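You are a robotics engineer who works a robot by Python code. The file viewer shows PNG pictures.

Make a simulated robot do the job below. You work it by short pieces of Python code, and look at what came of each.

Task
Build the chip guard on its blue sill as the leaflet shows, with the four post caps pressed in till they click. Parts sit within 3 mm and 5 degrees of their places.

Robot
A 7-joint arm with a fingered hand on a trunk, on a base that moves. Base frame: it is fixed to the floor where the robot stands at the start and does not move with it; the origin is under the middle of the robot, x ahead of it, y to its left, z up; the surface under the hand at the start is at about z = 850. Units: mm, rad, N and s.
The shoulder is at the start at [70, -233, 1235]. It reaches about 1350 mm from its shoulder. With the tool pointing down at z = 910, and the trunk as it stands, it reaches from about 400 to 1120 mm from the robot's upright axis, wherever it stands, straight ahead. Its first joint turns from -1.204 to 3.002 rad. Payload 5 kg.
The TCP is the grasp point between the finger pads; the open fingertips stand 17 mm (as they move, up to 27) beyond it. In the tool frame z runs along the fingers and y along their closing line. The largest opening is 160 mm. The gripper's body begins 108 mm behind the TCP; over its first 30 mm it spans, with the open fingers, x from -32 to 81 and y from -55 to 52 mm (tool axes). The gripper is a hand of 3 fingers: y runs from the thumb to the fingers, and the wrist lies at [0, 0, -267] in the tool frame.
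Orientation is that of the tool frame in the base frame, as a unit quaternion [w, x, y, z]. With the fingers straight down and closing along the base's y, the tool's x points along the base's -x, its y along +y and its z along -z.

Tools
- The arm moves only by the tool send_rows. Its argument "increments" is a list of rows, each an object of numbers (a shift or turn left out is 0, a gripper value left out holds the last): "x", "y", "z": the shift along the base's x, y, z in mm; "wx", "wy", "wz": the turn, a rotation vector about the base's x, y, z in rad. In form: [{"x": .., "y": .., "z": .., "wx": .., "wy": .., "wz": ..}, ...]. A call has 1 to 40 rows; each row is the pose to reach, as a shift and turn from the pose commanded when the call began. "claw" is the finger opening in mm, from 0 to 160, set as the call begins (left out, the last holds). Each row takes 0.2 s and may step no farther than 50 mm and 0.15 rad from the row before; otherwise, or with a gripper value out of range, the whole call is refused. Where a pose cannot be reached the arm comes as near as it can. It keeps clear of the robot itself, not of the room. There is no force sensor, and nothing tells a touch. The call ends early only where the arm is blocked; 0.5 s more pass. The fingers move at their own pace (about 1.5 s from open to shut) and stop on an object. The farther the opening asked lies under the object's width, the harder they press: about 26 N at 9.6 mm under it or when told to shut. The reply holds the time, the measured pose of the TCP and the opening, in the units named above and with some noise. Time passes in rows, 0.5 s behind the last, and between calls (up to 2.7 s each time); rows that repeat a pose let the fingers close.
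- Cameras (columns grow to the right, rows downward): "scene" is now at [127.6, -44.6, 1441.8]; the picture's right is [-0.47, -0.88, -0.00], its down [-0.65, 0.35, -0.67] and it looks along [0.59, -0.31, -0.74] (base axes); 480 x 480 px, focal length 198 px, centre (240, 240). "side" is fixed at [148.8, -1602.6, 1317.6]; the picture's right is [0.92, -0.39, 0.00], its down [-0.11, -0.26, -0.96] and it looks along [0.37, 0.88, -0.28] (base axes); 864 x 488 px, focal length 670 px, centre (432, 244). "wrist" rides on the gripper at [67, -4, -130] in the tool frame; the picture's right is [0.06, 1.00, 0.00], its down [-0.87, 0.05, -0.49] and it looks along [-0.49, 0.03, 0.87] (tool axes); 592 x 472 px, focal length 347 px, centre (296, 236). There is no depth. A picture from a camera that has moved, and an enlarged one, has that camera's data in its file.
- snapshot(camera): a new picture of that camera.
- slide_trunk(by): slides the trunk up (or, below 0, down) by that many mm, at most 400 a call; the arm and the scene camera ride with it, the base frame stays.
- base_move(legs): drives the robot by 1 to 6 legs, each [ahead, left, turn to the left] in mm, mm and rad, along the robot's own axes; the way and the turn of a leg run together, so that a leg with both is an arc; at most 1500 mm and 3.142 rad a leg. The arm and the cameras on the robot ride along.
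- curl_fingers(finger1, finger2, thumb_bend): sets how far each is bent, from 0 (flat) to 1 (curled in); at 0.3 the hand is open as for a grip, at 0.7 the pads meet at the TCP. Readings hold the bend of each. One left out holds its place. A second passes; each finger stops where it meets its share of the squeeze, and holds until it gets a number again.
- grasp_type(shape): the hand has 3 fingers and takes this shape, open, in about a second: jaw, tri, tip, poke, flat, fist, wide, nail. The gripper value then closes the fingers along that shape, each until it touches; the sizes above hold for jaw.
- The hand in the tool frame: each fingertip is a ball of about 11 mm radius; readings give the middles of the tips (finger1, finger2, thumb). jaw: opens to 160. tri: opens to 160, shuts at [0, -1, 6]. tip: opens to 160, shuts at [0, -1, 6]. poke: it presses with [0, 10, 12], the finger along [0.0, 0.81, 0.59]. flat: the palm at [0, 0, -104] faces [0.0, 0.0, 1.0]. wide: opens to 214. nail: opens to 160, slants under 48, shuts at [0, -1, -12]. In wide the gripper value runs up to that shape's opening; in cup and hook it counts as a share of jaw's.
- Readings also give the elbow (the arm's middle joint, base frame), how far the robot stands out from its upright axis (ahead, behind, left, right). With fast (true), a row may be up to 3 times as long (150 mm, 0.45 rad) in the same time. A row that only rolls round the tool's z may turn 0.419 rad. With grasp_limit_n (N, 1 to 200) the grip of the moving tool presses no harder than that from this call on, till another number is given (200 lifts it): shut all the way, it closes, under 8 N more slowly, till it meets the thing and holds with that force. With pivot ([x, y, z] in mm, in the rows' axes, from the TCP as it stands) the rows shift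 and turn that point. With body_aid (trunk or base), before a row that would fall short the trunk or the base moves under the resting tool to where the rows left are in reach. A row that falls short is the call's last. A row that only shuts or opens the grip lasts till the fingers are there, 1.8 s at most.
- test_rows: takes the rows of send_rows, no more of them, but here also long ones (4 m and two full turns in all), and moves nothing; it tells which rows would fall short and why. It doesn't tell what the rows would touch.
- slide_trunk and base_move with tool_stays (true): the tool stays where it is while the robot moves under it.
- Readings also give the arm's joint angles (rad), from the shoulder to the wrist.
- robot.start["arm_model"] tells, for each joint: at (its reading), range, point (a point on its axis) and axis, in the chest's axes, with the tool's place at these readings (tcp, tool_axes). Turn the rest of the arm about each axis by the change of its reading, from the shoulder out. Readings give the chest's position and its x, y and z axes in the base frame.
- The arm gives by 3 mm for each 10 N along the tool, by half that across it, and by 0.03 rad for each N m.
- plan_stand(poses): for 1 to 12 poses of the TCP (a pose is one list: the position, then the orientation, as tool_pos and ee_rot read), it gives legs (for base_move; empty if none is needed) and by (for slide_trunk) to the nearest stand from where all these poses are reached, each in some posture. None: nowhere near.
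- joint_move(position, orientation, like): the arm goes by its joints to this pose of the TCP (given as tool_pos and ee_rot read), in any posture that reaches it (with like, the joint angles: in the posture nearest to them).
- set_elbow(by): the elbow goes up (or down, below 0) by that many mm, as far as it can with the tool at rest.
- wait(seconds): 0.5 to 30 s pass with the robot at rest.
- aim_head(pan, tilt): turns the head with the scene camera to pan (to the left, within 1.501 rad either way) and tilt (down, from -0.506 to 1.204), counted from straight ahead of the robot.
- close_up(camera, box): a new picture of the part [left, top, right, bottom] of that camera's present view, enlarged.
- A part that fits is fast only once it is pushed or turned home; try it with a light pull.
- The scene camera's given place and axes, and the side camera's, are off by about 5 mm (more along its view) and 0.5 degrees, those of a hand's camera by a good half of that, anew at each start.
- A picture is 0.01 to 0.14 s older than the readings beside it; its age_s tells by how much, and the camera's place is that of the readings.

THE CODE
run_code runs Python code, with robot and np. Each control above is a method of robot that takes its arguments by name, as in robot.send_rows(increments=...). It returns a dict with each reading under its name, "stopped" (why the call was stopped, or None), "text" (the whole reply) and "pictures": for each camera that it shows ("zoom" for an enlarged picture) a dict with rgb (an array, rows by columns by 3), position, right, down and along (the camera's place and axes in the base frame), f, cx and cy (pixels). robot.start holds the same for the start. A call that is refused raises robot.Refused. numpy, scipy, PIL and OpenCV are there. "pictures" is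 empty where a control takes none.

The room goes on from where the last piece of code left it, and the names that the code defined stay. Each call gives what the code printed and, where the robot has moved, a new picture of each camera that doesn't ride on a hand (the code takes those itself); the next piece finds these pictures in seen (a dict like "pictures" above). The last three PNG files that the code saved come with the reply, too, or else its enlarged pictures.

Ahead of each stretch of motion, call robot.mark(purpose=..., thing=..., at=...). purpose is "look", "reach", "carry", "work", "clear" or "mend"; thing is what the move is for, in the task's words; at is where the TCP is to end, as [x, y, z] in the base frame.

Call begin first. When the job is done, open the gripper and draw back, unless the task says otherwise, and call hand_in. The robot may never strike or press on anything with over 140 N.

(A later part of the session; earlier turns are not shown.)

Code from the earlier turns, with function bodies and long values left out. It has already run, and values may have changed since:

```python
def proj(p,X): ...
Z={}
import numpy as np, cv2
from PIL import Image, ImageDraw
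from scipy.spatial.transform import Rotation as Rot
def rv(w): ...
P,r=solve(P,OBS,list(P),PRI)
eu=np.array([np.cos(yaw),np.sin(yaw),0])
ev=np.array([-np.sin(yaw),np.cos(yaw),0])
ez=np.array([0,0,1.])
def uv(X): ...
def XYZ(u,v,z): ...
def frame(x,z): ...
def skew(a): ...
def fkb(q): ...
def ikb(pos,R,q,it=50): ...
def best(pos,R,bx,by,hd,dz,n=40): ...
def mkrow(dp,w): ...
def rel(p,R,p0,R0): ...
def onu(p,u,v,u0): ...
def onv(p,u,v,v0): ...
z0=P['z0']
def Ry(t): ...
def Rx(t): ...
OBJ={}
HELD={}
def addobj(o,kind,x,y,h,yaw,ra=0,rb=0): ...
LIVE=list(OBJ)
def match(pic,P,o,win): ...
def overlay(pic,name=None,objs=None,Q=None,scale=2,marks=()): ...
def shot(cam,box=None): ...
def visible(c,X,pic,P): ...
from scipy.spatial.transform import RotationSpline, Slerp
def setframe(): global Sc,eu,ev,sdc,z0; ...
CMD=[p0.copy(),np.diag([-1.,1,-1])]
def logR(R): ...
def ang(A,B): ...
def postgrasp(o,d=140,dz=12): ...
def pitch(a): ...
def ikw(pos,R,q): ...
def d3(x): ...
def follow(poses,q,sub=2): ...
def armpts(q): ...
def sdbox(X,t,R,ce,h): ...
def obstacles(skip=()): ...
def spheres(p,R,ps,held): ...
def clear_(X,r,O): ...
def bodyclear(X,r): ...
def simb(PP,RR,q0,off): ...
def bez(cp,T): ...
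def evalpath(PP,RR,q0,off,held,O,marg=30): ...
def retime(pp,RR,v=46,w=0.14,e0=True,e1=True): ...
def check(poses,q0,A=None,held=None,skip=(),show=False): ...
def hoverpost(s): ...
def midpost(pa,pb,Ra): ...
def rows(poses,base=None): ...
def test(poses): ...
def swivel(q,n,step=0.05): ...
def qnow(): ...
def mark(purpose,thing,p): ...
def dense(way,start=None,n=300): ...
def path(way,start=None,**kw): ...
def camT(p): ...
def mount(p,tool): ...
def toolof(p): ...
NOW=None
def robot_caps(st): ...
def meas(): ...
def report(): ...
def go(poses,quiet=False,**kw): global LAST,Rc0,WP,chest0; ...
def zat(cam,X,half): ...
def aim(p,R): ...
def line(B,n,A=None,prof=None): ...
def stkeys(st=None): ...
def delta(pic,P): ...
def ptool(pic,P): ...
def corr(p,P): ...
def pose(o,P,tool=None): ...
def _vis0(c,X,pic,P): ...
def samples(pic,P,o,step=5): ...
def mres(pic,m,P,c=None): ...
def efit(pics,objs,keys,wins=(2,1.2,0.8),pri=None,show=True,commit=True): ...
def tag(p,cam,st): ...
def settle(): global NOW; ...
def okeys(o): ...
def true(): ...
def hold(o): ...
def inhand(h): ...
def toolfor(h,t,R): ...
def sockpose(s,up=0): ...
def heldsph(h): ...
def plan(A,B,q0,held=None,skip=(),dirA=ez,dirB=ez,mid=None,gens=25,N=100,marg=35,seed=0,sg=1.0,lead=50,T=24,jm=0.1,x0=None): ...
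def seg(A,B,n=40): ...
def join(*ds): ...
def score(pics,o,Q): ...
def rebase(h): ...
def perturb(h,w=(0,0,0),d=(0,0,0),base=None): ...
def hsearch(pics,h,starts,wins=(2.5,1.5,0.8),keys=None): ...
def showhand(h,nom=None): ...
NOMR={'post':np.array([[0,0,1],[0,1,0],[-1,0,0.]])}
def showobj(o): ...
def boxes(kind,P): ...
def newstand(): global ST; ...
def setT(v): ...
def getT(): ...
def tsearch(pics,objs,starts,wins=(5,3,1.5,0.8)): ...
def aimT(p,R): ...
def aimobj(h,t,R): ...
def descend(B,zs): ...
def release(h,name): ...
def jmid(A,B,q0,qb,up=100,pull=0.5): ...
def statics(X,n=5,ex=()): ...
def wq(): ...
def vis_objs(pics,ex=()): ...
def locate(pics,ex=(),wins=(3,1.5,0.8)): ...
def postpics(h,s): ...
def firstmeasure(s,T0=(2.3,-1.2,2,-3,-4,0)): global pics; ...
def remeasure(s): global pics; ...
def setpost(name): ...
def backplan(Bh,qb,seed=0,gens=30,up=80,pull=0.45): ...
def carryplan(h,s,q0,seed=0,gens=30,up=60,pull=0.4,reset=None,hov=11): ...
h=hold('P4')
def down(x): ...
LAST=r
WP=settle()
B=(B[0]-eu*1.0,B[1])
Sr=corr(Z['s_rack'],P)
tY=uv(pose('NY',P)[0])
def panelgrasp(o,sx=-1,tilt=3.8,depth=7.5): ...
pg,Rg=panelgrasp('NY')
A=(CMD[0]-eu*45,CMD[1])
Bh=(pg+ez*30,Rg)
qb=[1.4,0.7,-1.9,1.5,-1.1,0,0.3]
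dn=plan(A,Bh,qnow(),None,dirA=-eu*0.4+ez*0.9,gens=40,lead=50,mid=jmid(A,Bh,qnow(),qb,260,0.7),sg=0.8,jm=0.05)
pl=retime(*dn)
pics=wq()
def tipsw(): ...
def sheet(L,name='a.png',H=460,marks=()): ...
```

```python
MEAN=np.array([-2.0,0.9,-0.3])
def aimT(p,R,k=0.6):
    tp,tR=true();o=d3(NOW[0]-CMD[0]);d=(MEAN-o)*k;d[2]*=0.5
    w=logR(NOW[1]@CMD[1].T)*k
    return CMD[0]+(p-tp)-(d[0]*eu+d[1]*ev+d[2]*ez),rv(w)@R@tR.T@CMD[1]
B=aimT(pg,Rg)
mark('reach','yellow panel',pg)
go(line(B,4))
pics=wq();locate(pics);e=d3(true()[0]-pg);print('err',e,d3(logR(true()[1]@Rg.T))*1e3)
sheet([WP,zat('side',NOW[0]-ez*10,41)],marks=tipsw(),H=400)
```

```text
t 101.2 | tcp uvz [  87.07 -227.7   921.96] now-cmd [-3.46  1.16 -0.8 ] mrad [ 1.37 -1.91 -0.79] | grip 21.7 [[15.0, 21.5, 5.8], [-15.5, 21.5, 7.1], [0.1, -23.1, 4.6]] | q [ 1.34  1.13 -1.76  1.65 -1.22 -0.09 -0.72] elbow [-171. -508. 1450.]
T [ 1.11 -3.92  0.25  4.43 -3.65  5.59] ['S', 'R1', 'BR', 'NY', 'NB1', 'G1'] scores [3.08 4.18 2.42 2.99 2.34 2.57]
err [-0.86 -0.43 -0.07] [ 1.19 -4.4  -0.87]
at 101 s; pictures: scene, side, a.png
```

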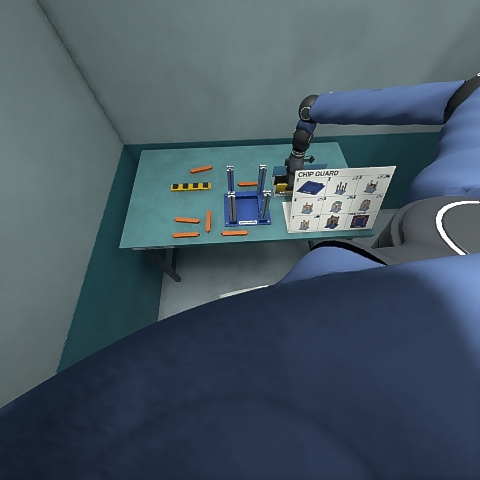

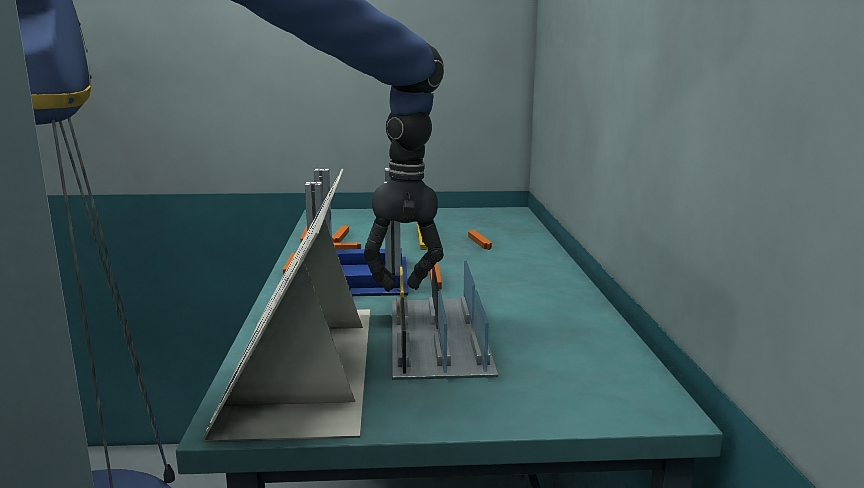

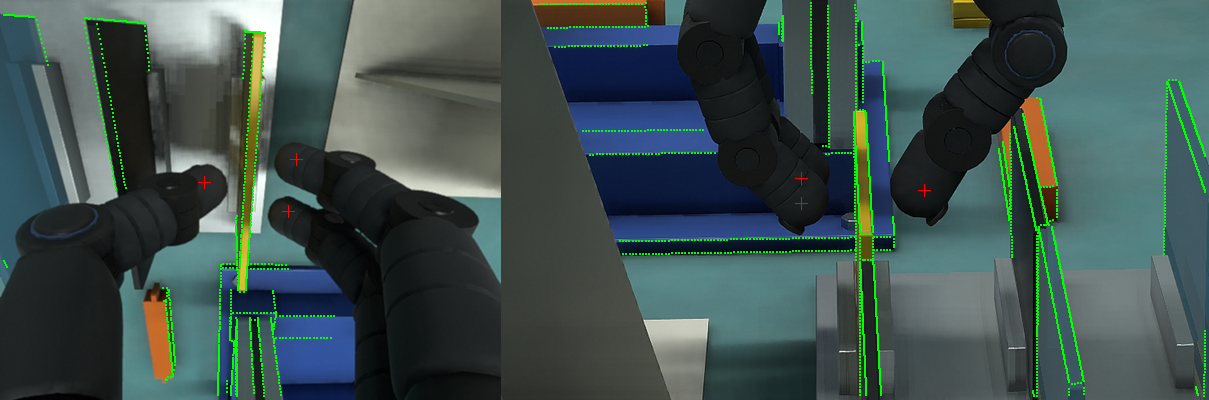

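```python
go([tuple(CMD)],claw=0)
h=hold('NY');WP['objs']=list(LIVE)
pics=wq()+[zat('side',NOW[0]-ez*10,41)];L=locate(pics)
efit(pics,[h]+L,okeys(h)+stkeys(),show=False)
def nomflat(h):
    t,R=inhand(h);s=np.sign(R[0,0]);return np.array([[s,0,0],[0,-s,0],[0,0,-1.]])
def showhand(h):
    t,R=inhand(h);nom=NOMR['post'] if OBJ[h]=='post' else nomflat(h)
    print(h,'in tool',t,'rot deg',np.degrees(logR(R@nom.T)))
showhand(h);showobj(h)
sheet([WP,pics[-1]],H=400)
ZT=z0+P['hs']+P['pL'];print('post top',ZT)
SIDE={'L':(0,75,0),'R':(0,-75,0),'B':(75,0,90)}
def slotpose(h,s,z,xdir):
    """pose of a flat part in side s with its bottom at z; tool x along xdir"""
    a,b,_=SIDE[s];sg=np.sign(inhand(h)[1][0,0]);return XYZ(a,b,z),frame(sg*xdir,ez)
H=toolfor(h,*slotpose(h,'L',ZT+10,-eu))
HP=heldsph(h);A=(CMD[0]+ez*30,CMD[1])
dn=plan(A,H,qnow(),HP,gens=25,lead=90,marg=25,mid=[(A[0]+ez*260,Slerp([0,1],Rot.from_matrix([A[1],H[1]]))(0.3).as_matrix()),(H[0]+ez*60-ev*120,Slerp([0,1],Rot.from_matrix([A[1],H[1]]))(0.7).as_matrix())],sg=0.3)
pl=retime(*join(seg(CMD,A),dn));check(pl,qnow(),held=HP,show=True);print(test(pl))
```

```text
t 102.5 | tcp uvz [  87.18 -227.61  921.69] now-cmd [-3.36  1.26 -1.07] mrad [ 1.83 -2.   -0.71] | grip 0.3 [[14.8, 9.8, 6.6], [-15.0, 10.3, 6.5], [-0.1, -12.2, 4.7]] | q [ 1.34  1.13 -1.76  1.65 -1.22 -0.09 -0.72] elbow [-168. -506. 1453.]
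T [ 1.96 -5.04 -1.05 15.72  0.61 10.16] ['S', 'BR', 'NB1', 'G1'] scores [2.35 2.46 2.67 3.73]
NYh in tool [-1.77 -5.33 72.66] rot deg [ 4.49 -1.55  0.78]
NYh uvz [  91.11 -229.08  848.09] up-axis mrad [-15.09 -35.9 ] yaw -0.43
post top 1066.5196950524698
rows 17 ikerr 2.8 jmargin [1.22 1.24 0.73 0.44 0.   1.79 1.5 ] arm clr 170 hand 2 body 432 held [-7. 25. 34. 67. 53. 32. 31. 36. 38. 44. 54. 37. 26. 14. 15. 15.  9.] qend [ 1.67  0.84 -1.72  2.01 -1.4   0.06  1.5 ]
0 tcp [  91. -229.  939.] z [-0.06 -0.01 -1.  ] x [-0.   -1.    0.01] w [ 112. -228. 1304.] el [-165. -513. 1458.] clr 170.0 2.0
3 tcp [  98. -222. 1062.] z [-0.08 -0.01 -1.  ] x [-0.13 -0.99  0.02] w [ 121. -214. 1426.] el [-167. -519. 1499.] clr 277.0 24.0
6 tcp [  82. -150. 1161.] z [-0.11  0.1  -0.99] x [-0.47 -0.88 -0.04] w [  99. -172. 1524.] el [-159. -509. 1558.] clr 333.0 71.0
9 tcp [  48.  -52. 1177.] z [-0.06  0.23 -0.97] x [-0.78 -0.61 -0.09] w [  47. -124. 1534.] el [-151. -500. 1553.] clr 342.0 77.0
12 tcp [  11.   45. 1162.] z [ 0.01  0.24 -0.97] x [-0.97 -0.25 -0.07] w [  -4.  -37. 1517.] el [-111. -449. 1544.] clr 353.0 83.0
15 tcp [  -0.   76. 1156.] z [-0.02  0.09 -1.  ] x [-1.   -0.02  0.02] w [  -5.   47. 1520.] el [ -68. -373. 1556.] clr 363.0 83.0
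every row is in reach
at 103 s; pictures: scene, side, a.png
```

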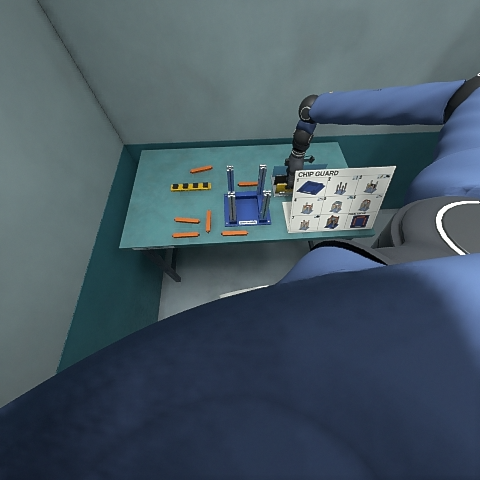

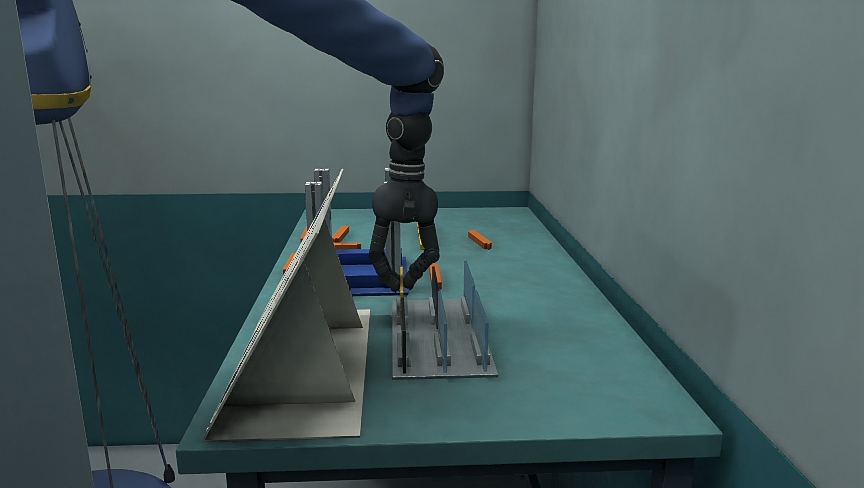

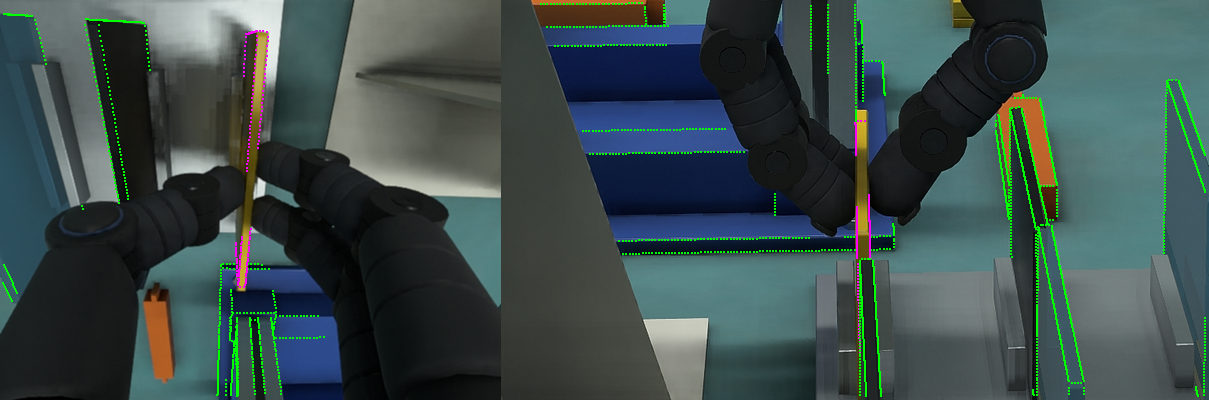

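```python
def sethand(h,t,w):
    nom=nomflat(h);HELD[h]=(np.array(t,float),rv(np.radians(w))@nom)
    for k in okeys(h): P[k]=0.
sethand(h,[0.4,-5.3,67.0],[4,0,0]);setT([1.1,-3.9,0.25,4.4,-3.6,5.6])
TOFF=np.array([1.0,-2.5,0.0])
def pre(p,R,off=None):
    """command for a true pose after a long move, allowing for the usual offsets"""
    o=TOFF+(-2.6*eu+1.1*ev) if off is None else off
    return p-o,R
def carry(A0,H,held=None,lift=30,drop=0,marg=25,up=None,gens=18,skip=(),q0=None,show=False,lead=70):
    q0=qnow() if q0 is None else q0
    A=(A0[0]+ez*lift,A0[1]);Bq=(H[0]+ez*drop,H[1]);zt=up or max(A[0][2],Bq[0][2])+60
    sl=Slerp([0,1],Rot.from_matrix([A[1],H[1]]));mid=[(np.r_[(A[0]+(Bq[0]-A[0])*s)[:2],zt],sl(s).as_matrix()) for s in(0.25,0.75)]
    dn=plan(A,Bq,q0,held,skip=skip,gens=gens,lead=lead,marg=marg,mid=mid,sg=0,jm=0,N=72,T=20)
    parts=([seg(A0,A)] if lift else [])+[dn]+([seg(Bq,H)] if drop else [])
    pl=retime(*join(*parts));check(pl,q0,A0,held=held,show=show,skip=skip);return pl
H=pre(*toolfor(h,*slotpose(h,'L',ZT+11,-eu)))
pl=carry(tuple(CMD),H,heldsph(h),lift=30,drop=8,up=1230,show=True);print(test(pl))
```

```text
rows 17 ikerr 0.6 jmargin [1.29 1.23 0.81 0.49 0.   1.92 1.47] arm clr 170 hand 2 body 437 held [-1. 30. 45. 29. 27. 33. 32. 28. 27. 24. 27. 34. 62. 39. 29. 18. 10.] qend [ 1.63  0.83 -1.68  2.02 -1.43  0.01  1.52]
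0 tcp [  91. -229.  939.] z [-0.06 -0.01 -1.  ] x [-0.   -1.    0.01] w [ 112. -228. 1303.] el [-165. -513. 1458.] clr 170.0 2.0
3 tcp [  97. -178. 1048.] z [-0.06  0.01 -1.  ] x [-0.19 -0.98  0.  ] w [ 114. -178. 1414.] el [-151. -501. 1491.] clr 264.0 30.0
6 tcp [ 100. -139. 1123.] z [-0.05  0.03 -1.  ] x [-0.57 -0.82  0.  ] w [ 108. -144. 1488.] el [-140. -488. 1531.] clr 330.0 39.0
9 tcp [  84. -102. 1155.] z [-0.03  0.06 -1.  ] x [-0.86 -0.52  0.  ] w [  82. -115. 1520.] el [-134. -481. 1548.] clr 355.0 64.0
12 tcp [  36.   -7. 1169.] z [-0.01  0.07 -1.  ] x [-0.99 -0.15 -0.  ] w [  28.  -26. 1534.] el [-100. -432. 1552.] clr 365.0 77.0
15 tcp [   1.   77. 1153.] z [-0.    0.07 -1.  ] x [-1. -0. -0.] w [  -7.   55. 1518.] el [ -64. -366. 1544.] clr 356.0 80.0
every row is in reach
at 103 s; pictures: scene, side
```

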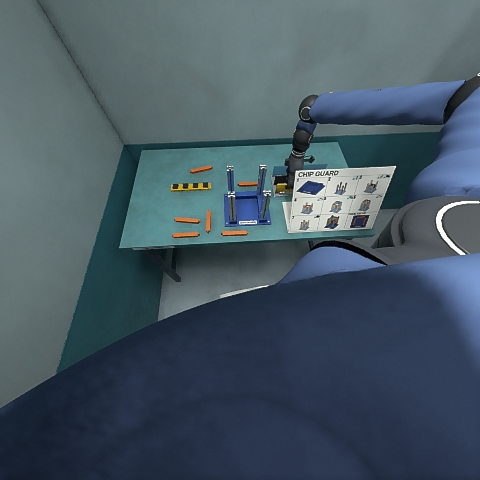

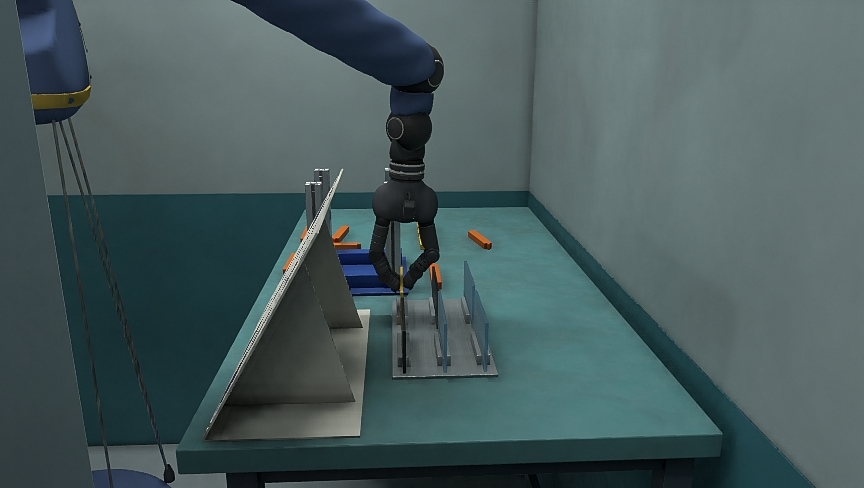

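```python
pl=carry(tuple(CMD),H,heldsph(h),lift=30,drop=8,up=1240,marg=34)
mark('carry','yellow panel',H[0])
go(pl)
POSTS=['BL','BR','FL','FR']
def flatpics(s,z=None):
    a,b,yw=SIDE[s];z=z or ZT;ax=true()[1][:,0]*[1,1,0];c=XYZ(a,b,z)
    return [WP,zat('wrist',c+ax*66,60),zat('wrist',c-ax*66,60),zat('wrist',true()[0]+ax*45,110),shot('wrist',[0,150,400,472]),shot('wrist',[192,150,592,472]),
            zat('side',c+ez*30,52),zat('scene',c+ez*20,40)]
pics=flatpics('L');setT([1,-2.5,0,0,0,0])
tsearch([p for p in pics if p['cam']=='wrist'],['S','BL','FL','R3'],[np.zeros(3),eu*2.5,-eu*2.5,ev*2.5,-ev*2.5]);L=locate(pics,wins=(1.5,0.8))
hsearch(pics,h,[((a,b,0),(0,0,0)) for a,b in[(0,0),(-2,0),(2,0),(0,1.5),(0,-1.5)]],wins=(3,1.5,0.8))
efit(pics,[h]+L,okeys(h)+stkeys(),wins=(1.5,0.8),show=False);showhand(h);showobj(h)
sheet([pics[0],pics[1],pics[2]],H=440);sheet([pics[6],pics[7]],'b.png',H=520)
```

```text
rows 17 ikerr 0.3 jmargin [1.24 1.23 0.78 0.49 0.   1.88 1.47] arm clr 170 hand 2 body 437 held [-1. 28. 44. 42. 38. 43. 40. 36. 34. 36. 38. 45. 58. 36. 28. 18. 10.] qend [ 1.65  0.83 -1.7   2.02 -1.41  0.02  1.53]
t 106.4 | tcp uvz [  -2.3    76.85 1145.96] now-cmd [-3.52  0.32  1.24] mrad [-1.55  0.02 -2.58] | grip 0.9 [[14.8, 9.8, 6.6], [-14.8, 8.9, 6.2], [-0.1, -12.4, 4.5]] | q [ 1.85  0.79 -1.99  2.04 -1.23  0.07  1.56] elbow [ -70. -350. 1622.]
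T scores [2.52 2.33 2.55 2.68 1.54] [ 1.06  0.74 -0.85 -4.98  0.15 -1.41]
T [ 1.26  0.62 -0.82 -4.28  1.2   0.92] ['S', 'R3', 'R4', 'BR', 'BL', 'FR', 'FL'] scores [3.06 4.84 3.75 2.01 2.   2.91 0.7 ]
scores [3.56 3.58 3.57 3.56 3.56]
NYh in tool [ 0.88 -5.43 65.64] rot deg [ 4.72 -0.2   1.05]
NYh uvz [  -2.24   76.51 1079.29] up-axis mrad [-3.21 18.08] yaw -1.13
at 106 s; pictures: scene, side, a.png, b.png
```

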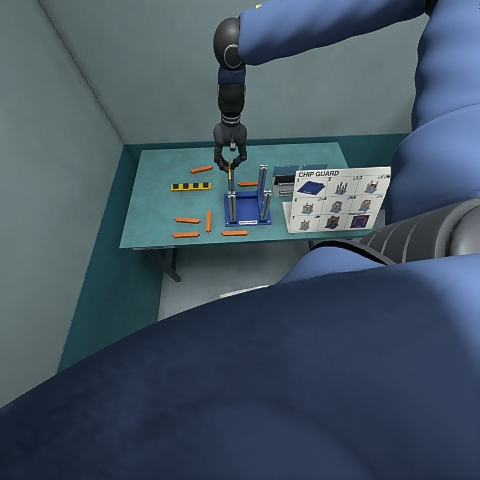

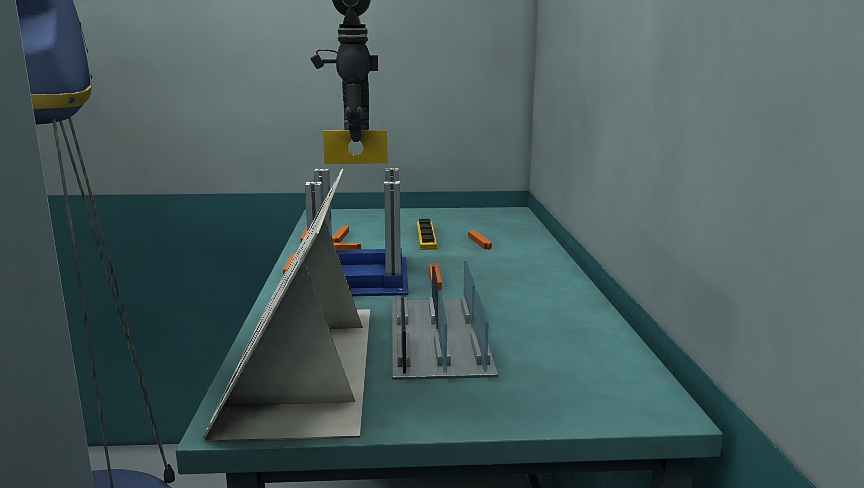

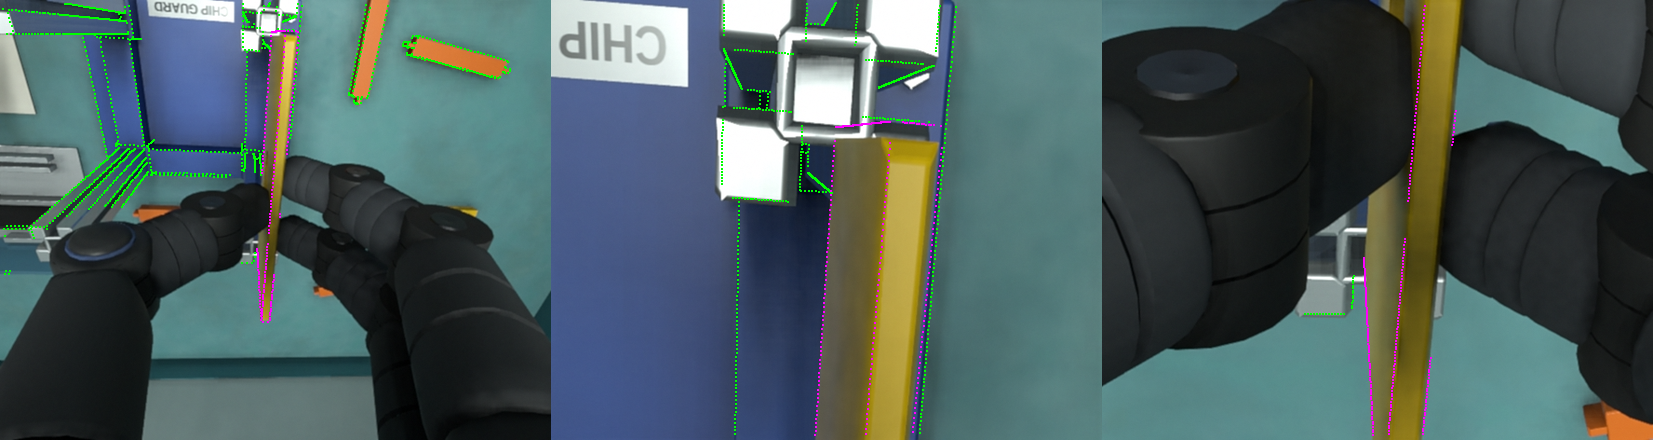

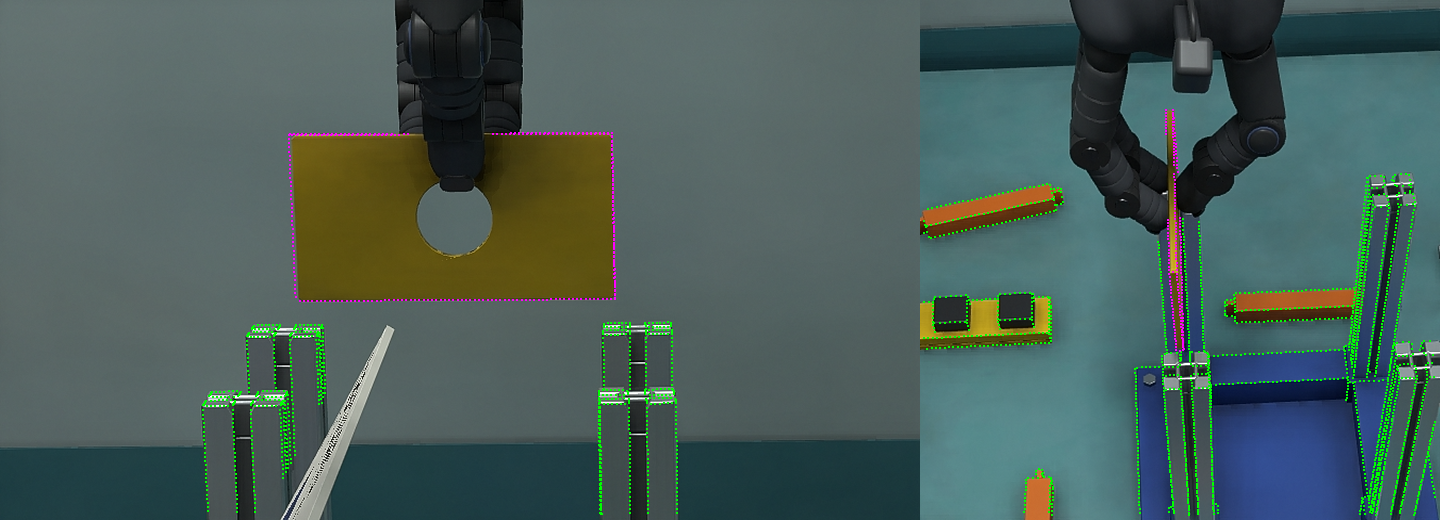

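```python
P['core']=6.7;P['bore']=4.4
_boxes1=boxes
def boxes(kind,P):
    B=_boxes1(kind,P)
    if kind=='post':
        L=P['pL']/2;B=B+[((0,0,L),(P['core'],P['core'],L+.01),2)]
    return B
wp_=[p for p in pics if p['cam']=='wrist']
T0=getT()
def dT(du,dv,pivot=260):
    d=du*eu+dv*ev;w=np.cross(ez,d)/pivot*1e3;return np.r_[d,w]
res=[]
for du,dv in[(0,0),(-1.5,0),(-2.5,0),(1.5,0),(-1.5,1),(-1.5,-1)]:
    setT(T0+dT(du,dv));efit(wp_,L,stkeys(),wins=(2,1.2,0.8),show=False);s=[score(wp_,o,P) for o in L];res.append((np.mean(s),getT()));print(du,dv,np.array(s),getT())
setT(max(res,key=lambda x:x[0])[1])
hsearch(pics,h,[((0,0,0),(x,0,0)) for x in(-1.5,0,1.5)],wins=(2,1.2,0.8))
efit(pics,[h]+L,okeys(h)+stkeys(),wins=(1.2,0.8),show=False);showhand(h);showobj(h);print(getT())
sheet([pics[1],pics[3]],H=560)
```

```text
0 0 [3.08 4.86 3.75 2.12 1.98 2.78 1.01] [ 1.42  0.89 -0.66 -5.19  1.93  0.73]
-1.5 0 [3.09 4.86 3.75 2.09 1.99 2.7  1.02] [ 1.38  0.89 -0.66 -5.2   1.77  0.71]
-2.5 0 [3.09 4.85 3.67 1.98 2.03 2.35 1.03] [ 1.22  0.92 -0.62 -5.34  1.21  0.48]
1.5 0 [3.09 4.86 3.71 2.15 2.04 2.91 0.99] [ 1.49  0.85 -0.67 -5.08  2.14  0.71]
-1.5 1 [3.08 4.85 3.75 2.11 1.98 2.73 1.02] [ 1.39  0.9  -0.67 -5.19  1.81  0.74]
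-1.5 -1 [3.08 4.85 3.76 2.06 2.02 2.73 1.  ] [ 1.34  0.81 -0.66 -4.94  1.62  0.75]
scores [3.28 3.41 3.4 ]
NYh in tool [ 1.02 -5.45 65.7 ] rot deg [ 4.73 -0.08  1.05]
NYh uvz [  -2.32   76.64 1079.37] up-axis mrad [-0.85 18.92] yaw -1.15
[ 1.28  0.65 -0.68 -4.37  1.31  0.85]
at 106 s; pictures: a.png
```

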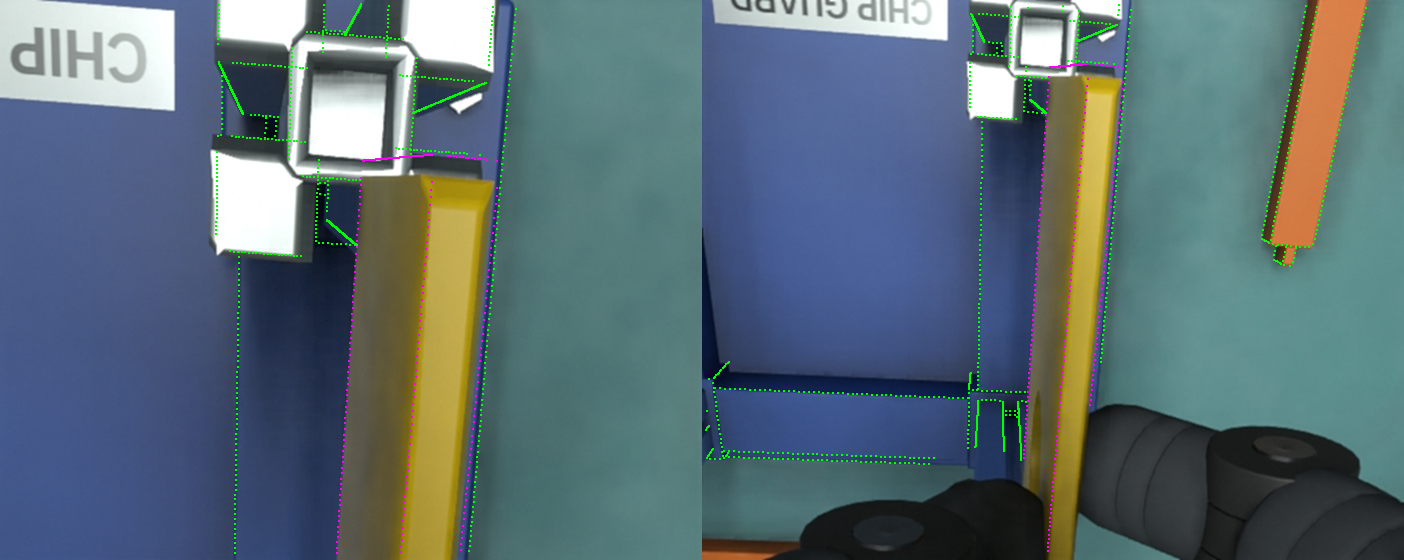

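```python
c=XYZ(0,75,ZT+15)
e1=zat('side',c-eu*50,41);e2=zat('side',c+eu*50,41)
def crop(p,X,r=60,k=4,name=None,Q=None):
    im=overlay(p,scale=k,Q=Q);x,y=proj(corr(p,Q or P),X)*k;return im.crop((int(x-r*k),int(y-r*k),int(x+r*k),int(y+r*k)))
def strip(ims,name='a.png'):
    im=Image.new('RGB',(sum(i.width for i in ims),max(i.height for i in ims)));x=0
    for i in ims: im.paste(i,(x,0));x+=i.width
    im.save(name)
pics+=[e1,e2]
efit(pics,[h],okeys(h)+['nL','nH'],wins=(2.5,1.5,0.8));showhand(h);showobj(h)
efit([e1,e2],POSTS,[o+'_'+k for o in POSTS for k in('ra','rb')]+['pL'],wins=(1.5,0.8),commit=False,pri={o+'_'+k:(0,0.3) for o in POSTS for k in('ra','rb')})
strip([crop(e1,c-eu*70,70),crop(e2,c+eu*70,70),overlay(pics[1],scale=560/472).crop((150,0,600,400))])
```

```text
n 1923 med 0.12 mm | NYh_x=0.71(0.08), NYh_y=0.01(0.06), NYh_h=0.04(0.08), NYh_yaw=-0.02(0.04), NYh_ra=-0.02(0.06), NYh_rb=-0.20(0.07), nL=67.11(0.06), nH=69.73(0.12)
NYh in tool [ 0.37 -5.46 65.7 ] rot deg [ 4.76 -0.28  1.06]
NYh uvz [  -1.66   76.63 1079.37] up-axis mrad [-4.29 19.43] yaw -1.17
n 1383 med 0.21 mm | BL_ra=-0.15(0.18), BL_rb=0.14(0.03), BR_ra=0.16(0.19), BR_rb=0.04(0.03), FL_ra=-0.30(0.19), FL_rb=0.12(0.03), FR_ra=-0.21(0.18), FR_rb=0.00(0.03), pL=183.09(0.10)
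at 106 s; pictures: a.png
```

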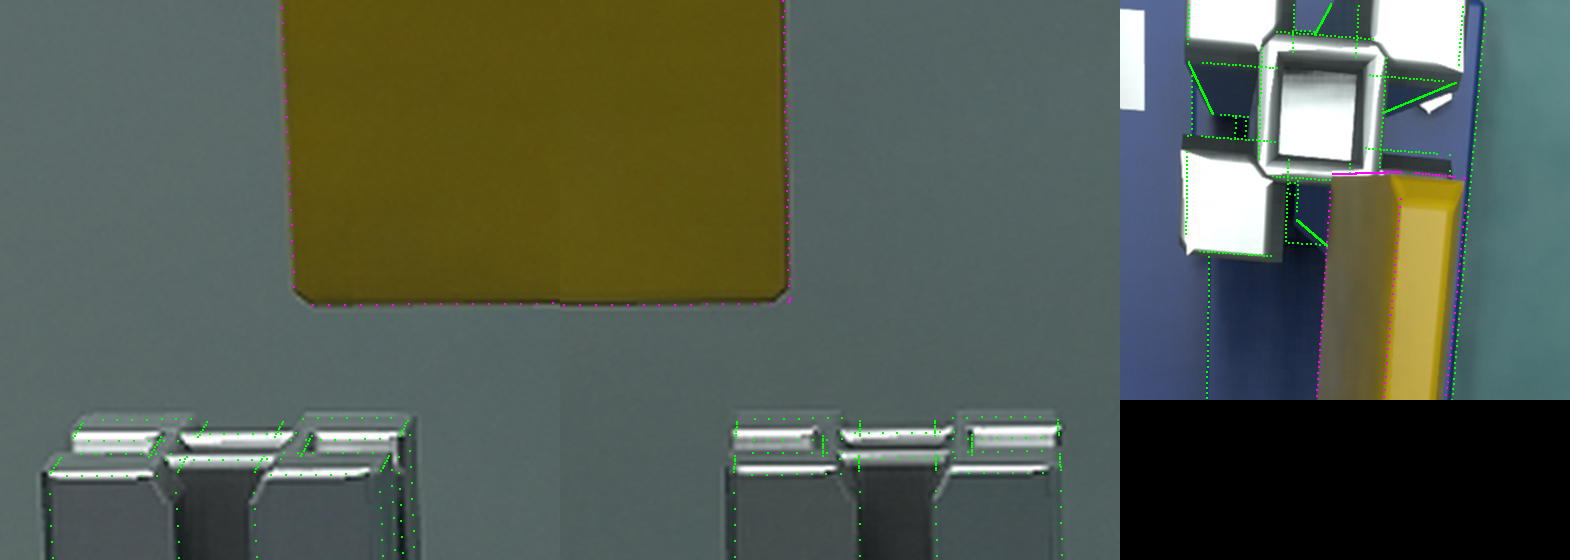

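```python
P['pL']=183.1;ZT=z0+P['hs']+P['pL']
def aimobj(h,t,R,k=0.15): return aimT(*toolfor(h,t,R),k=k)
B=aimobj(h,*slotpose(h,'L',ZT-12,-eu))
mark('carry','yellow panel',B[0])
go(descend(B,[0.06,0.2,0.38,0.58,0.8,1.0]))
def flatmeasure(s,z=None,wins=(2,1.2,0.8)):
    global pics
    pics=flatpics(s,z);L=locate(pics,wins=(2.5,1.5,0.8))
    efit(pics,[h]+L,okeys(h)+stkeys(),wins=wins,show=False);showhand(h);showobj(h);print('score',score(pics,h,P))
flatmeasure('L');sheet([pics[1],pics[6]],H=440)
```

```text
t 107.9 | tcp uvz [  -0.07   74.82 1119.74] now-cmd [-3.01  1.27 -0.61] mrad [-4.86  2.42 -1.76] | grip 0.9 [[14.8, 9.8, 6.6], [-14.8, 8.9, 6.2], [-0.1, -12.4, 4.5]] | q [ 1.81  0.81 -2.    2.02 -1.19  0.05  1.51] elbow [ -69. -359. 1604.]
T [ 1.45 -0.04  0.63 -1.65 -0.2   1.56] ['S', 'R3', 'R4', 'BR', 'BL', 'FR', 'FL'] scores [3.26 4.79 3.07 2.49 2.28 2.32 0.85]
NYh in tool [ 0.42 -5.42 64.22] rot deg [ 4.61 -0.13  0.99]
NYh uvz [   0.44   75.05 1055.96] up-axis mrad [ 4.19 -2.79] yaw 0.16
score 3.648149639371622
at 108 s; pictures: scene, side, a.png
```

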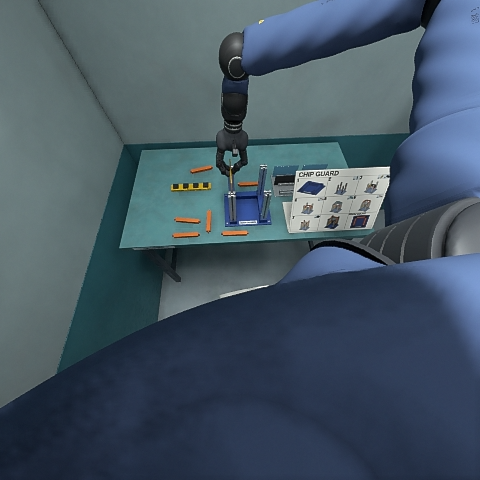

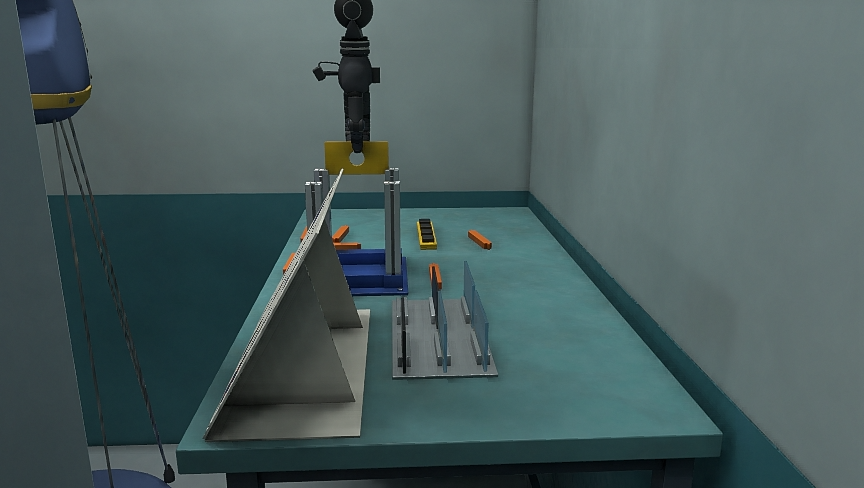

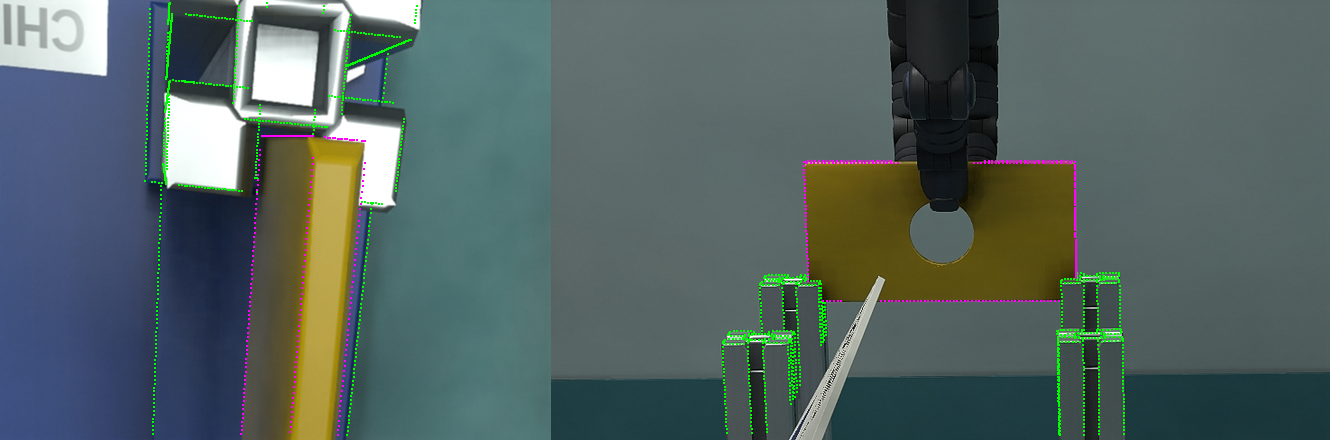

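```python
hp=zat('side',true()[0]+ez*130,41);tp,tR=true()
im=Image.fromarray(hp['rgb']).resize((1296,732),Image.LANCZOS);d=ImageDraw.Draw(im);c=corr(hp,P)
for x in(-60,-40,60,90):
    a,b=proj(c,np.array([tp+tR@[x,0,-100],tp+tR@[x,0,-170]]))*1.5;d.line([*a,*b],fill='red')
for z in(-110,-120,-130):
    a,b=proj(c,np.array([tp+tR@[-70,0,z],tp+tR@[100,0,z]]))*1.5;d.line([*a,*b],fill='yellow')
im.crop((300,100,1000,600)).save('a.png')
```

```text
at 108 s; pictures: a.png
```

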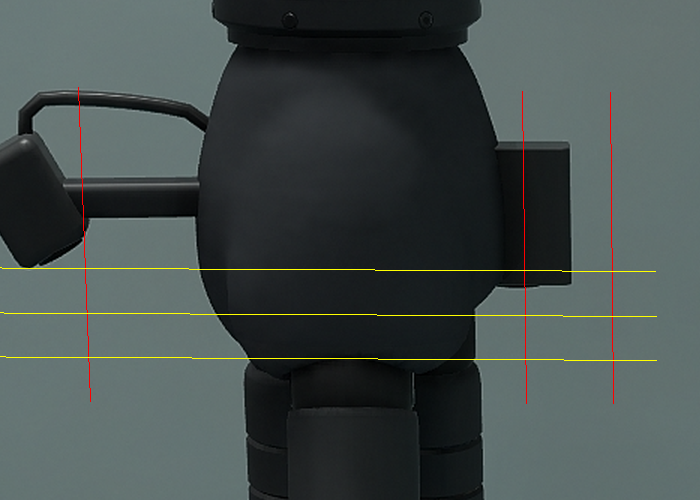

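```python
ZS=z0+P['hs']
def slide(h,s,z,xdir,vmax=34):
    B=aimobj(h,*slotpose(h,s,z,xdir),k=0);D=CMD[0][2]-B[0][2];tail=[14,6,2.5];head=[12,24]
    if D<62: st=np.array([0.2,0.35,0.28,0.12,0.05])*D
    else:
        n=int(np.ceil((D-sum(tail)-sum(head))/vmax));st=np.array(head+[(D-sum(tail)-sum(head))/max(n,1)]*n+tail)
    return descend(B,np.cumsum(st)/st.sum())
pl=slide(h,'L',ZS-1.0,-eu)
mark('carry','yellow panel',pl[-1][0])
go(pl)
flatmeasure('L',ZS+50);print(ZS);sheet([pics[0],pics[6],pics[7]],H=420)
```

```text
t 110.1 | tcp uvz [ -0.36  74.85 948.8 ] now-cmd [-2.59  1.17  1.65] mrad [-3.48 -0.77  1.26] | grip 1.5 [[14.8, 9.8, 6.6], [-14.8, 8.9, 6.2], [-0.2, -11.4, 3.8]] | q [ 1.58  0.75 -2.08  1.89 -1.   -0.14  1.41] elbow [ -49. -324. 1514.]
T [1.8  0.54 1.09 0.19 0.8  1.17] ['S', 'R1', 'R6', 'BR', 'BL', 'FL'] scores [4.35 4.35 3.99 4.21 3.44 0.  ]
NYh in tool [ 1.6  -5.37 65.34] rot deg [ 4.9  -0.26  1.06]
NYh uvz [ -0.47  75.94 884.3 ] up-axis mrad [-3.65  2.89] yaw 0.07
score 4.019054955095917
883.7673406895378
at 110 s; pictures: scene, side, a.png
```

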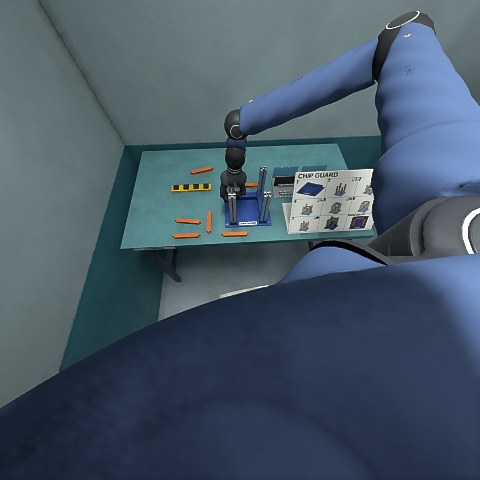

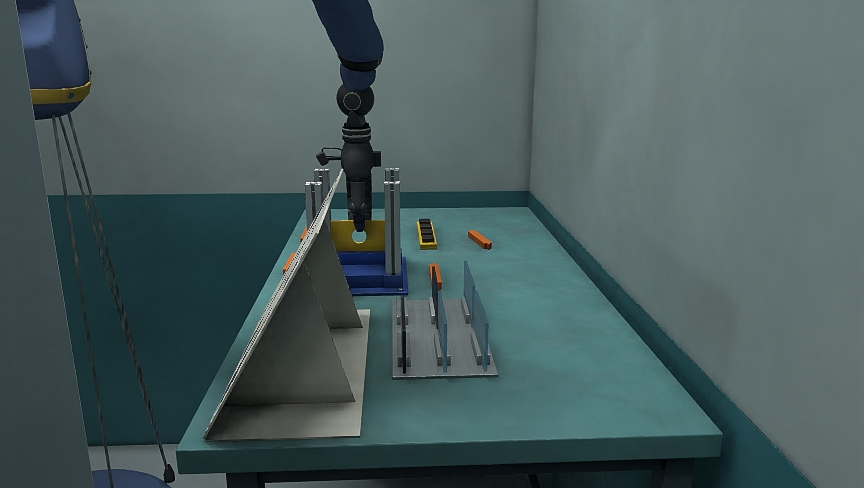

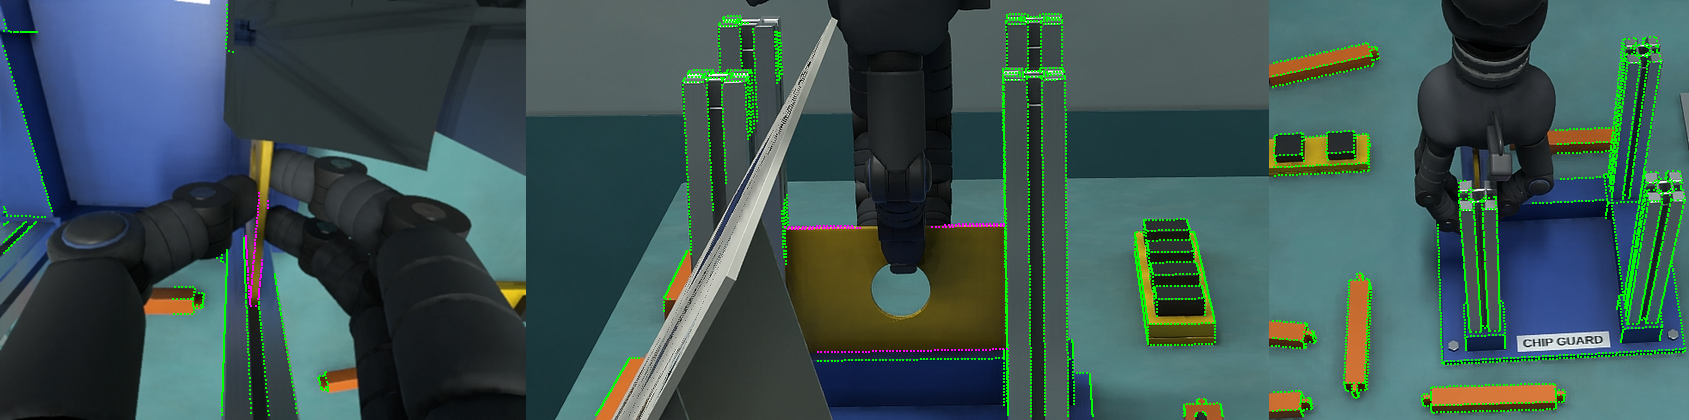

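```python
def place(h,name,s,z):
    a,b,yw=SIDE[s];X=XYZ(a,b,0);addobj(name,OBJ[h],X[0],X[1],z-P['z0'],P['S_yaw']+yw);LIVE[LIVE.index(h)]=name
place(h,'pL','L',ZS)
def topanel(o,thing,prev,lift):
    global pg,Rg,pics
    pg,Rg=panelgrasp(o,tilt=4.3,depth=8);Bh=pre(pg+ez*26,Rg,off=-1.3*eu-1.5*ev)
    pl=carry(tuple(CMD),Bh,None,lift=lift,drop=10,up=1150,marg=28,lead=50)
    mark('clear',prev,CMD[0]);go([tuple(CMD)],claw=22,quiet=True)
    mark('reach',thing,pg);go(pl)
    pics=wq();setT([1.2,-3.5,0,3,-2,4]);L=vis_objs(pics)
    tsearch(pics,[x for x in L if OBJ[x]!='pane' or x==o][:5],[np.zeros(3),eu*2,-eu*2,ev*2,-ev*2]);locate(pics,wins=(1.5,0.8))
    print('err',d3(true()[0]-pg));sheet([WP,zat('side',NOW[0]-ez*10,41)],marks=tipsw(),H=400)
topanel('NB1','black panel','yellow panel',100)
```

```text
rows 18 ikerr 0.0 jmargin [1.1  1.16 0.27 0.46 0.26 1.86 1.54] arm clr 207 hand 1 body 437 held  qend [ 1.71  0.99 -2.3   1.52 -1.    0.15 -0.7 ]
t 115.4 | tcp uvz [ 148.06 -227.3   946.22] now-cmd [-3.72  2.04 -1.35] mrad [ 4.41 -2.69 -0.32] | grip 22.5 [[15.0, 22.0, 6.1], [-14.9, 21.2, 7.0], [0.1, -23.2, 5.0]] | q [ 1.62  1.02 -2.15  1.52 -1.08  0.09 -0.73] elbow [-123. -460. 1526.]
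T scores [3.11 3.11 2.36 3.11 3.11] [ 2.19 -2.85  1.1  -3.3  -6.34  4.86]
T [ 2.23 -2.19 -0.72  1.02 -7.98  4.53] ['S', 'R1', 'BR', 'BL', 'NB1', 'G1'] scores [2.6  4.36 2.78 2.59 3.25 2.97]
err [ 0.41  2.22 23.93]
at 115 s; pictures: scene, side, a.png
```

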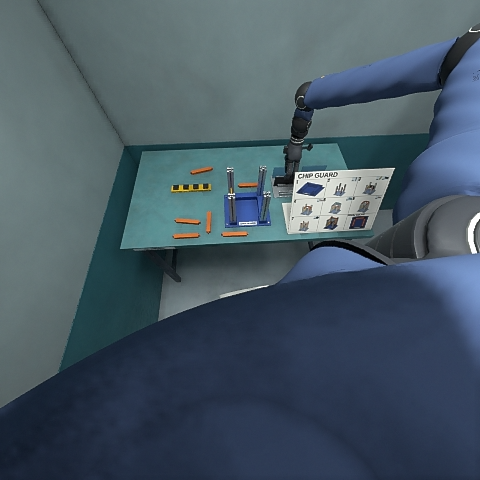

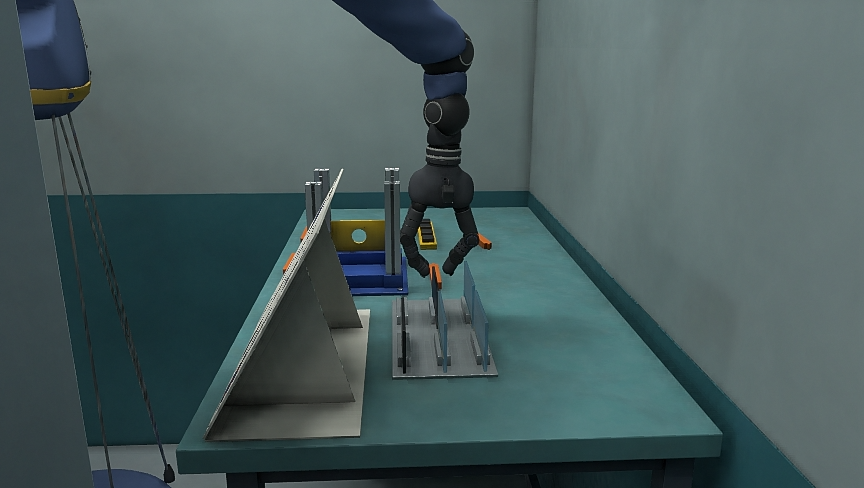

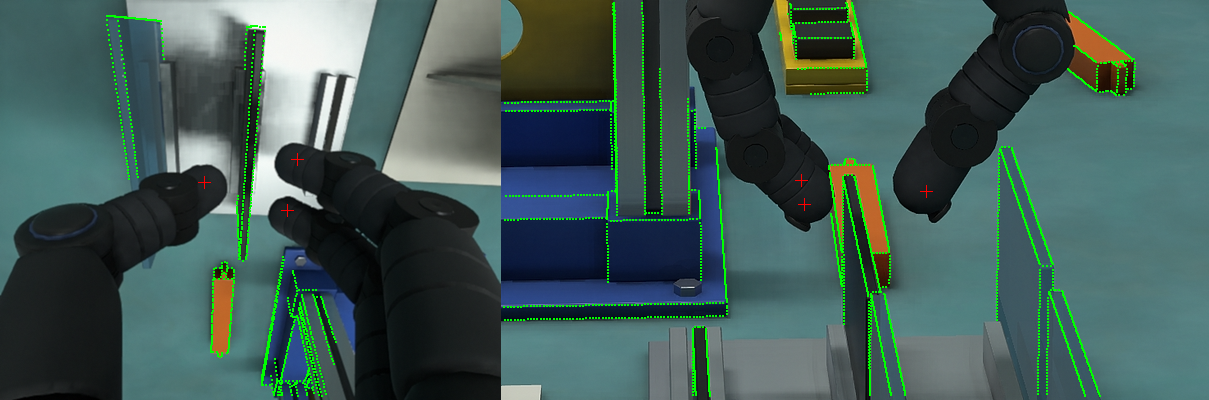

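```python
def grab(o,thing,tol=1.8):
    global h,pics
    B=aimT(pg,Rg,k=0.15);mark('reach',thing,pg);go(line(B,4))
    pics=wq();locate(pics);e=d3(true()[0]-pg);print('err',e)
    assert abs((true()[0]-pg)@Rg[:,1])<tol and abs(e[2])<2.2
    tp,tR=true();t,R=pose(o,P);tin=tR.T@(t-tp)
    go([tuple(CMD)],claw=0);h=hold(o);return tin
def tohover(s,xdir,thing,up=1240,lift=30,hov=11):
    global pics
    H=pre(*toolfor(h,*slotpose(h,s,ZT+hov,xdir)),off=-1.6*eu+1.2*ev+0.3*ez)
    pl=carry(tuple(CMD),H,heldsph(h),lift=lift,drop=8,up=up,marg=34)
    mark('carry',thing,H[0]);go(pl)
def hovermeasure(s,starts=[(0,0),(-2,0),(2,0),(0,1.5),(0,-1.5)]):
    global pics
    pics=flatpics(s);setT([1.3,0,0,0,0,0]);wp_=[p for p in pics if p['cam']=='wrist'];L=vis_objs(wp_)
    tsearch(wp_,L,[np.zeros(3),eu*2.5,-eu*2.5,ev*2.5,-ev*2.5]);L=locate(pics,wins=(1.5,0.8))
    hsearch(pics,h,[((a,b,0),(0,0,0)) for a,b in starts],wins=(3,1.5,0.8))
    efit(pics,[h]+L,okeys(h)+stkeys(),wins=(1.5,0.8),show=False);showhand(h);showobj(h)
    sheet([pics[1],pics[6],pics[7]],H=480)
tin=grab('NB1','black panel');print(tin)
sethand(h,[tin[0],-5.3,tin[2]-1.5],[4.7,0,0.6])
tohover('B',-ev,'black panel');hovermeasure('B')
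```

```text
t 116.4 | tcp uvz [ 149.04 -229.07  924.19] now-cmd [-2.07  2.32  0.62] mrad [ 3.33 -1.77  2.98] | grip 22.5 [[15.0, 22.0, 6.1], [-14.9, 21.2, 7.0], [0.1, -23.2, 5.0]] | q [ 1.59  1.   -2.15  1.49 -1.06  0.09 -0.74] elbow [-117. -453. 1512.]
T [ 0.76 -2.29 -1.26  0.11 -9.45  5.82] ['S', 'R1', 'BR', 'NB1', 'G1'] scores [2.84 4.37 2.82 2.6  3.52]
err [ 0.04 -0.14  1.35]
t 117.9 | tcp uvz [ 148.   -228.9   922.94] now-cmd [-3.11  2.49 -0.63] mrad [ 2.8  -2.91  5.07] | grip 1.0 [[14.3, 10.4, 6.1], [-14.8, 9.8, 6.4], [-0.2, -12.4, 4.7]] | q [ 1.59  1.   -2.15  1.49 -1.06  0.09 -0.74] elbow [-116. -452. 1513.]
[-0.19 -4.79 67.92]
rows 12 ikerr 0.0 jmargin [1.11 1.24 0.42 0.7  0.1  1.8  2.26] arm clr 202 hand 1 body 495 held [-0. 24. 46. 54. 41. 38. 33. 36. 34. 31. 17. 10.] qend [ 1.82  0.84 -1.99  1.81 -1.33  0.19 -0.29]
t 120.8 | tcp uvz [  74.85    0.27 1144.52] now-cmd [-1.91  1.69  0.32] mrad [ 5.06 -0.32 -2.28] | grip 1.2 [[14.3, 10.4, 6.1], [-14.8, 9.8, 6.4], [-0.3, -11.0, 3.9]] | q [ 1.87  0.83 -2.06  1.83 -1.28  0.2  -0.27] elbow [ -78. -371. 1632.]
T scores [2.25 2.25 2.24 1.57 2.51] [ 1.18 -2.23  0.06  0.14 -2.84  2.06]
T [ 1.22 -2.28  0.07  0.27 -2.74  1.87] ['S', 'R1', 'R2', 'BR', 'BL', 'FR', 'FL'] scores [2.61 4.09 4.33 0.66 1.5  2.52 1.91]
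scores [3.51 3.51 3.51 3.51 3.51]
NB1h in tool [ 0.12 -4.83 66.54] rot deg [3.93 0.61 1.16]
NB1h uvz [  76.32   -1.07 1077.85] up-axis mrad [10.61  5.34] yaw -0.55
at 121 s; pictures: scene, side, a.png
```

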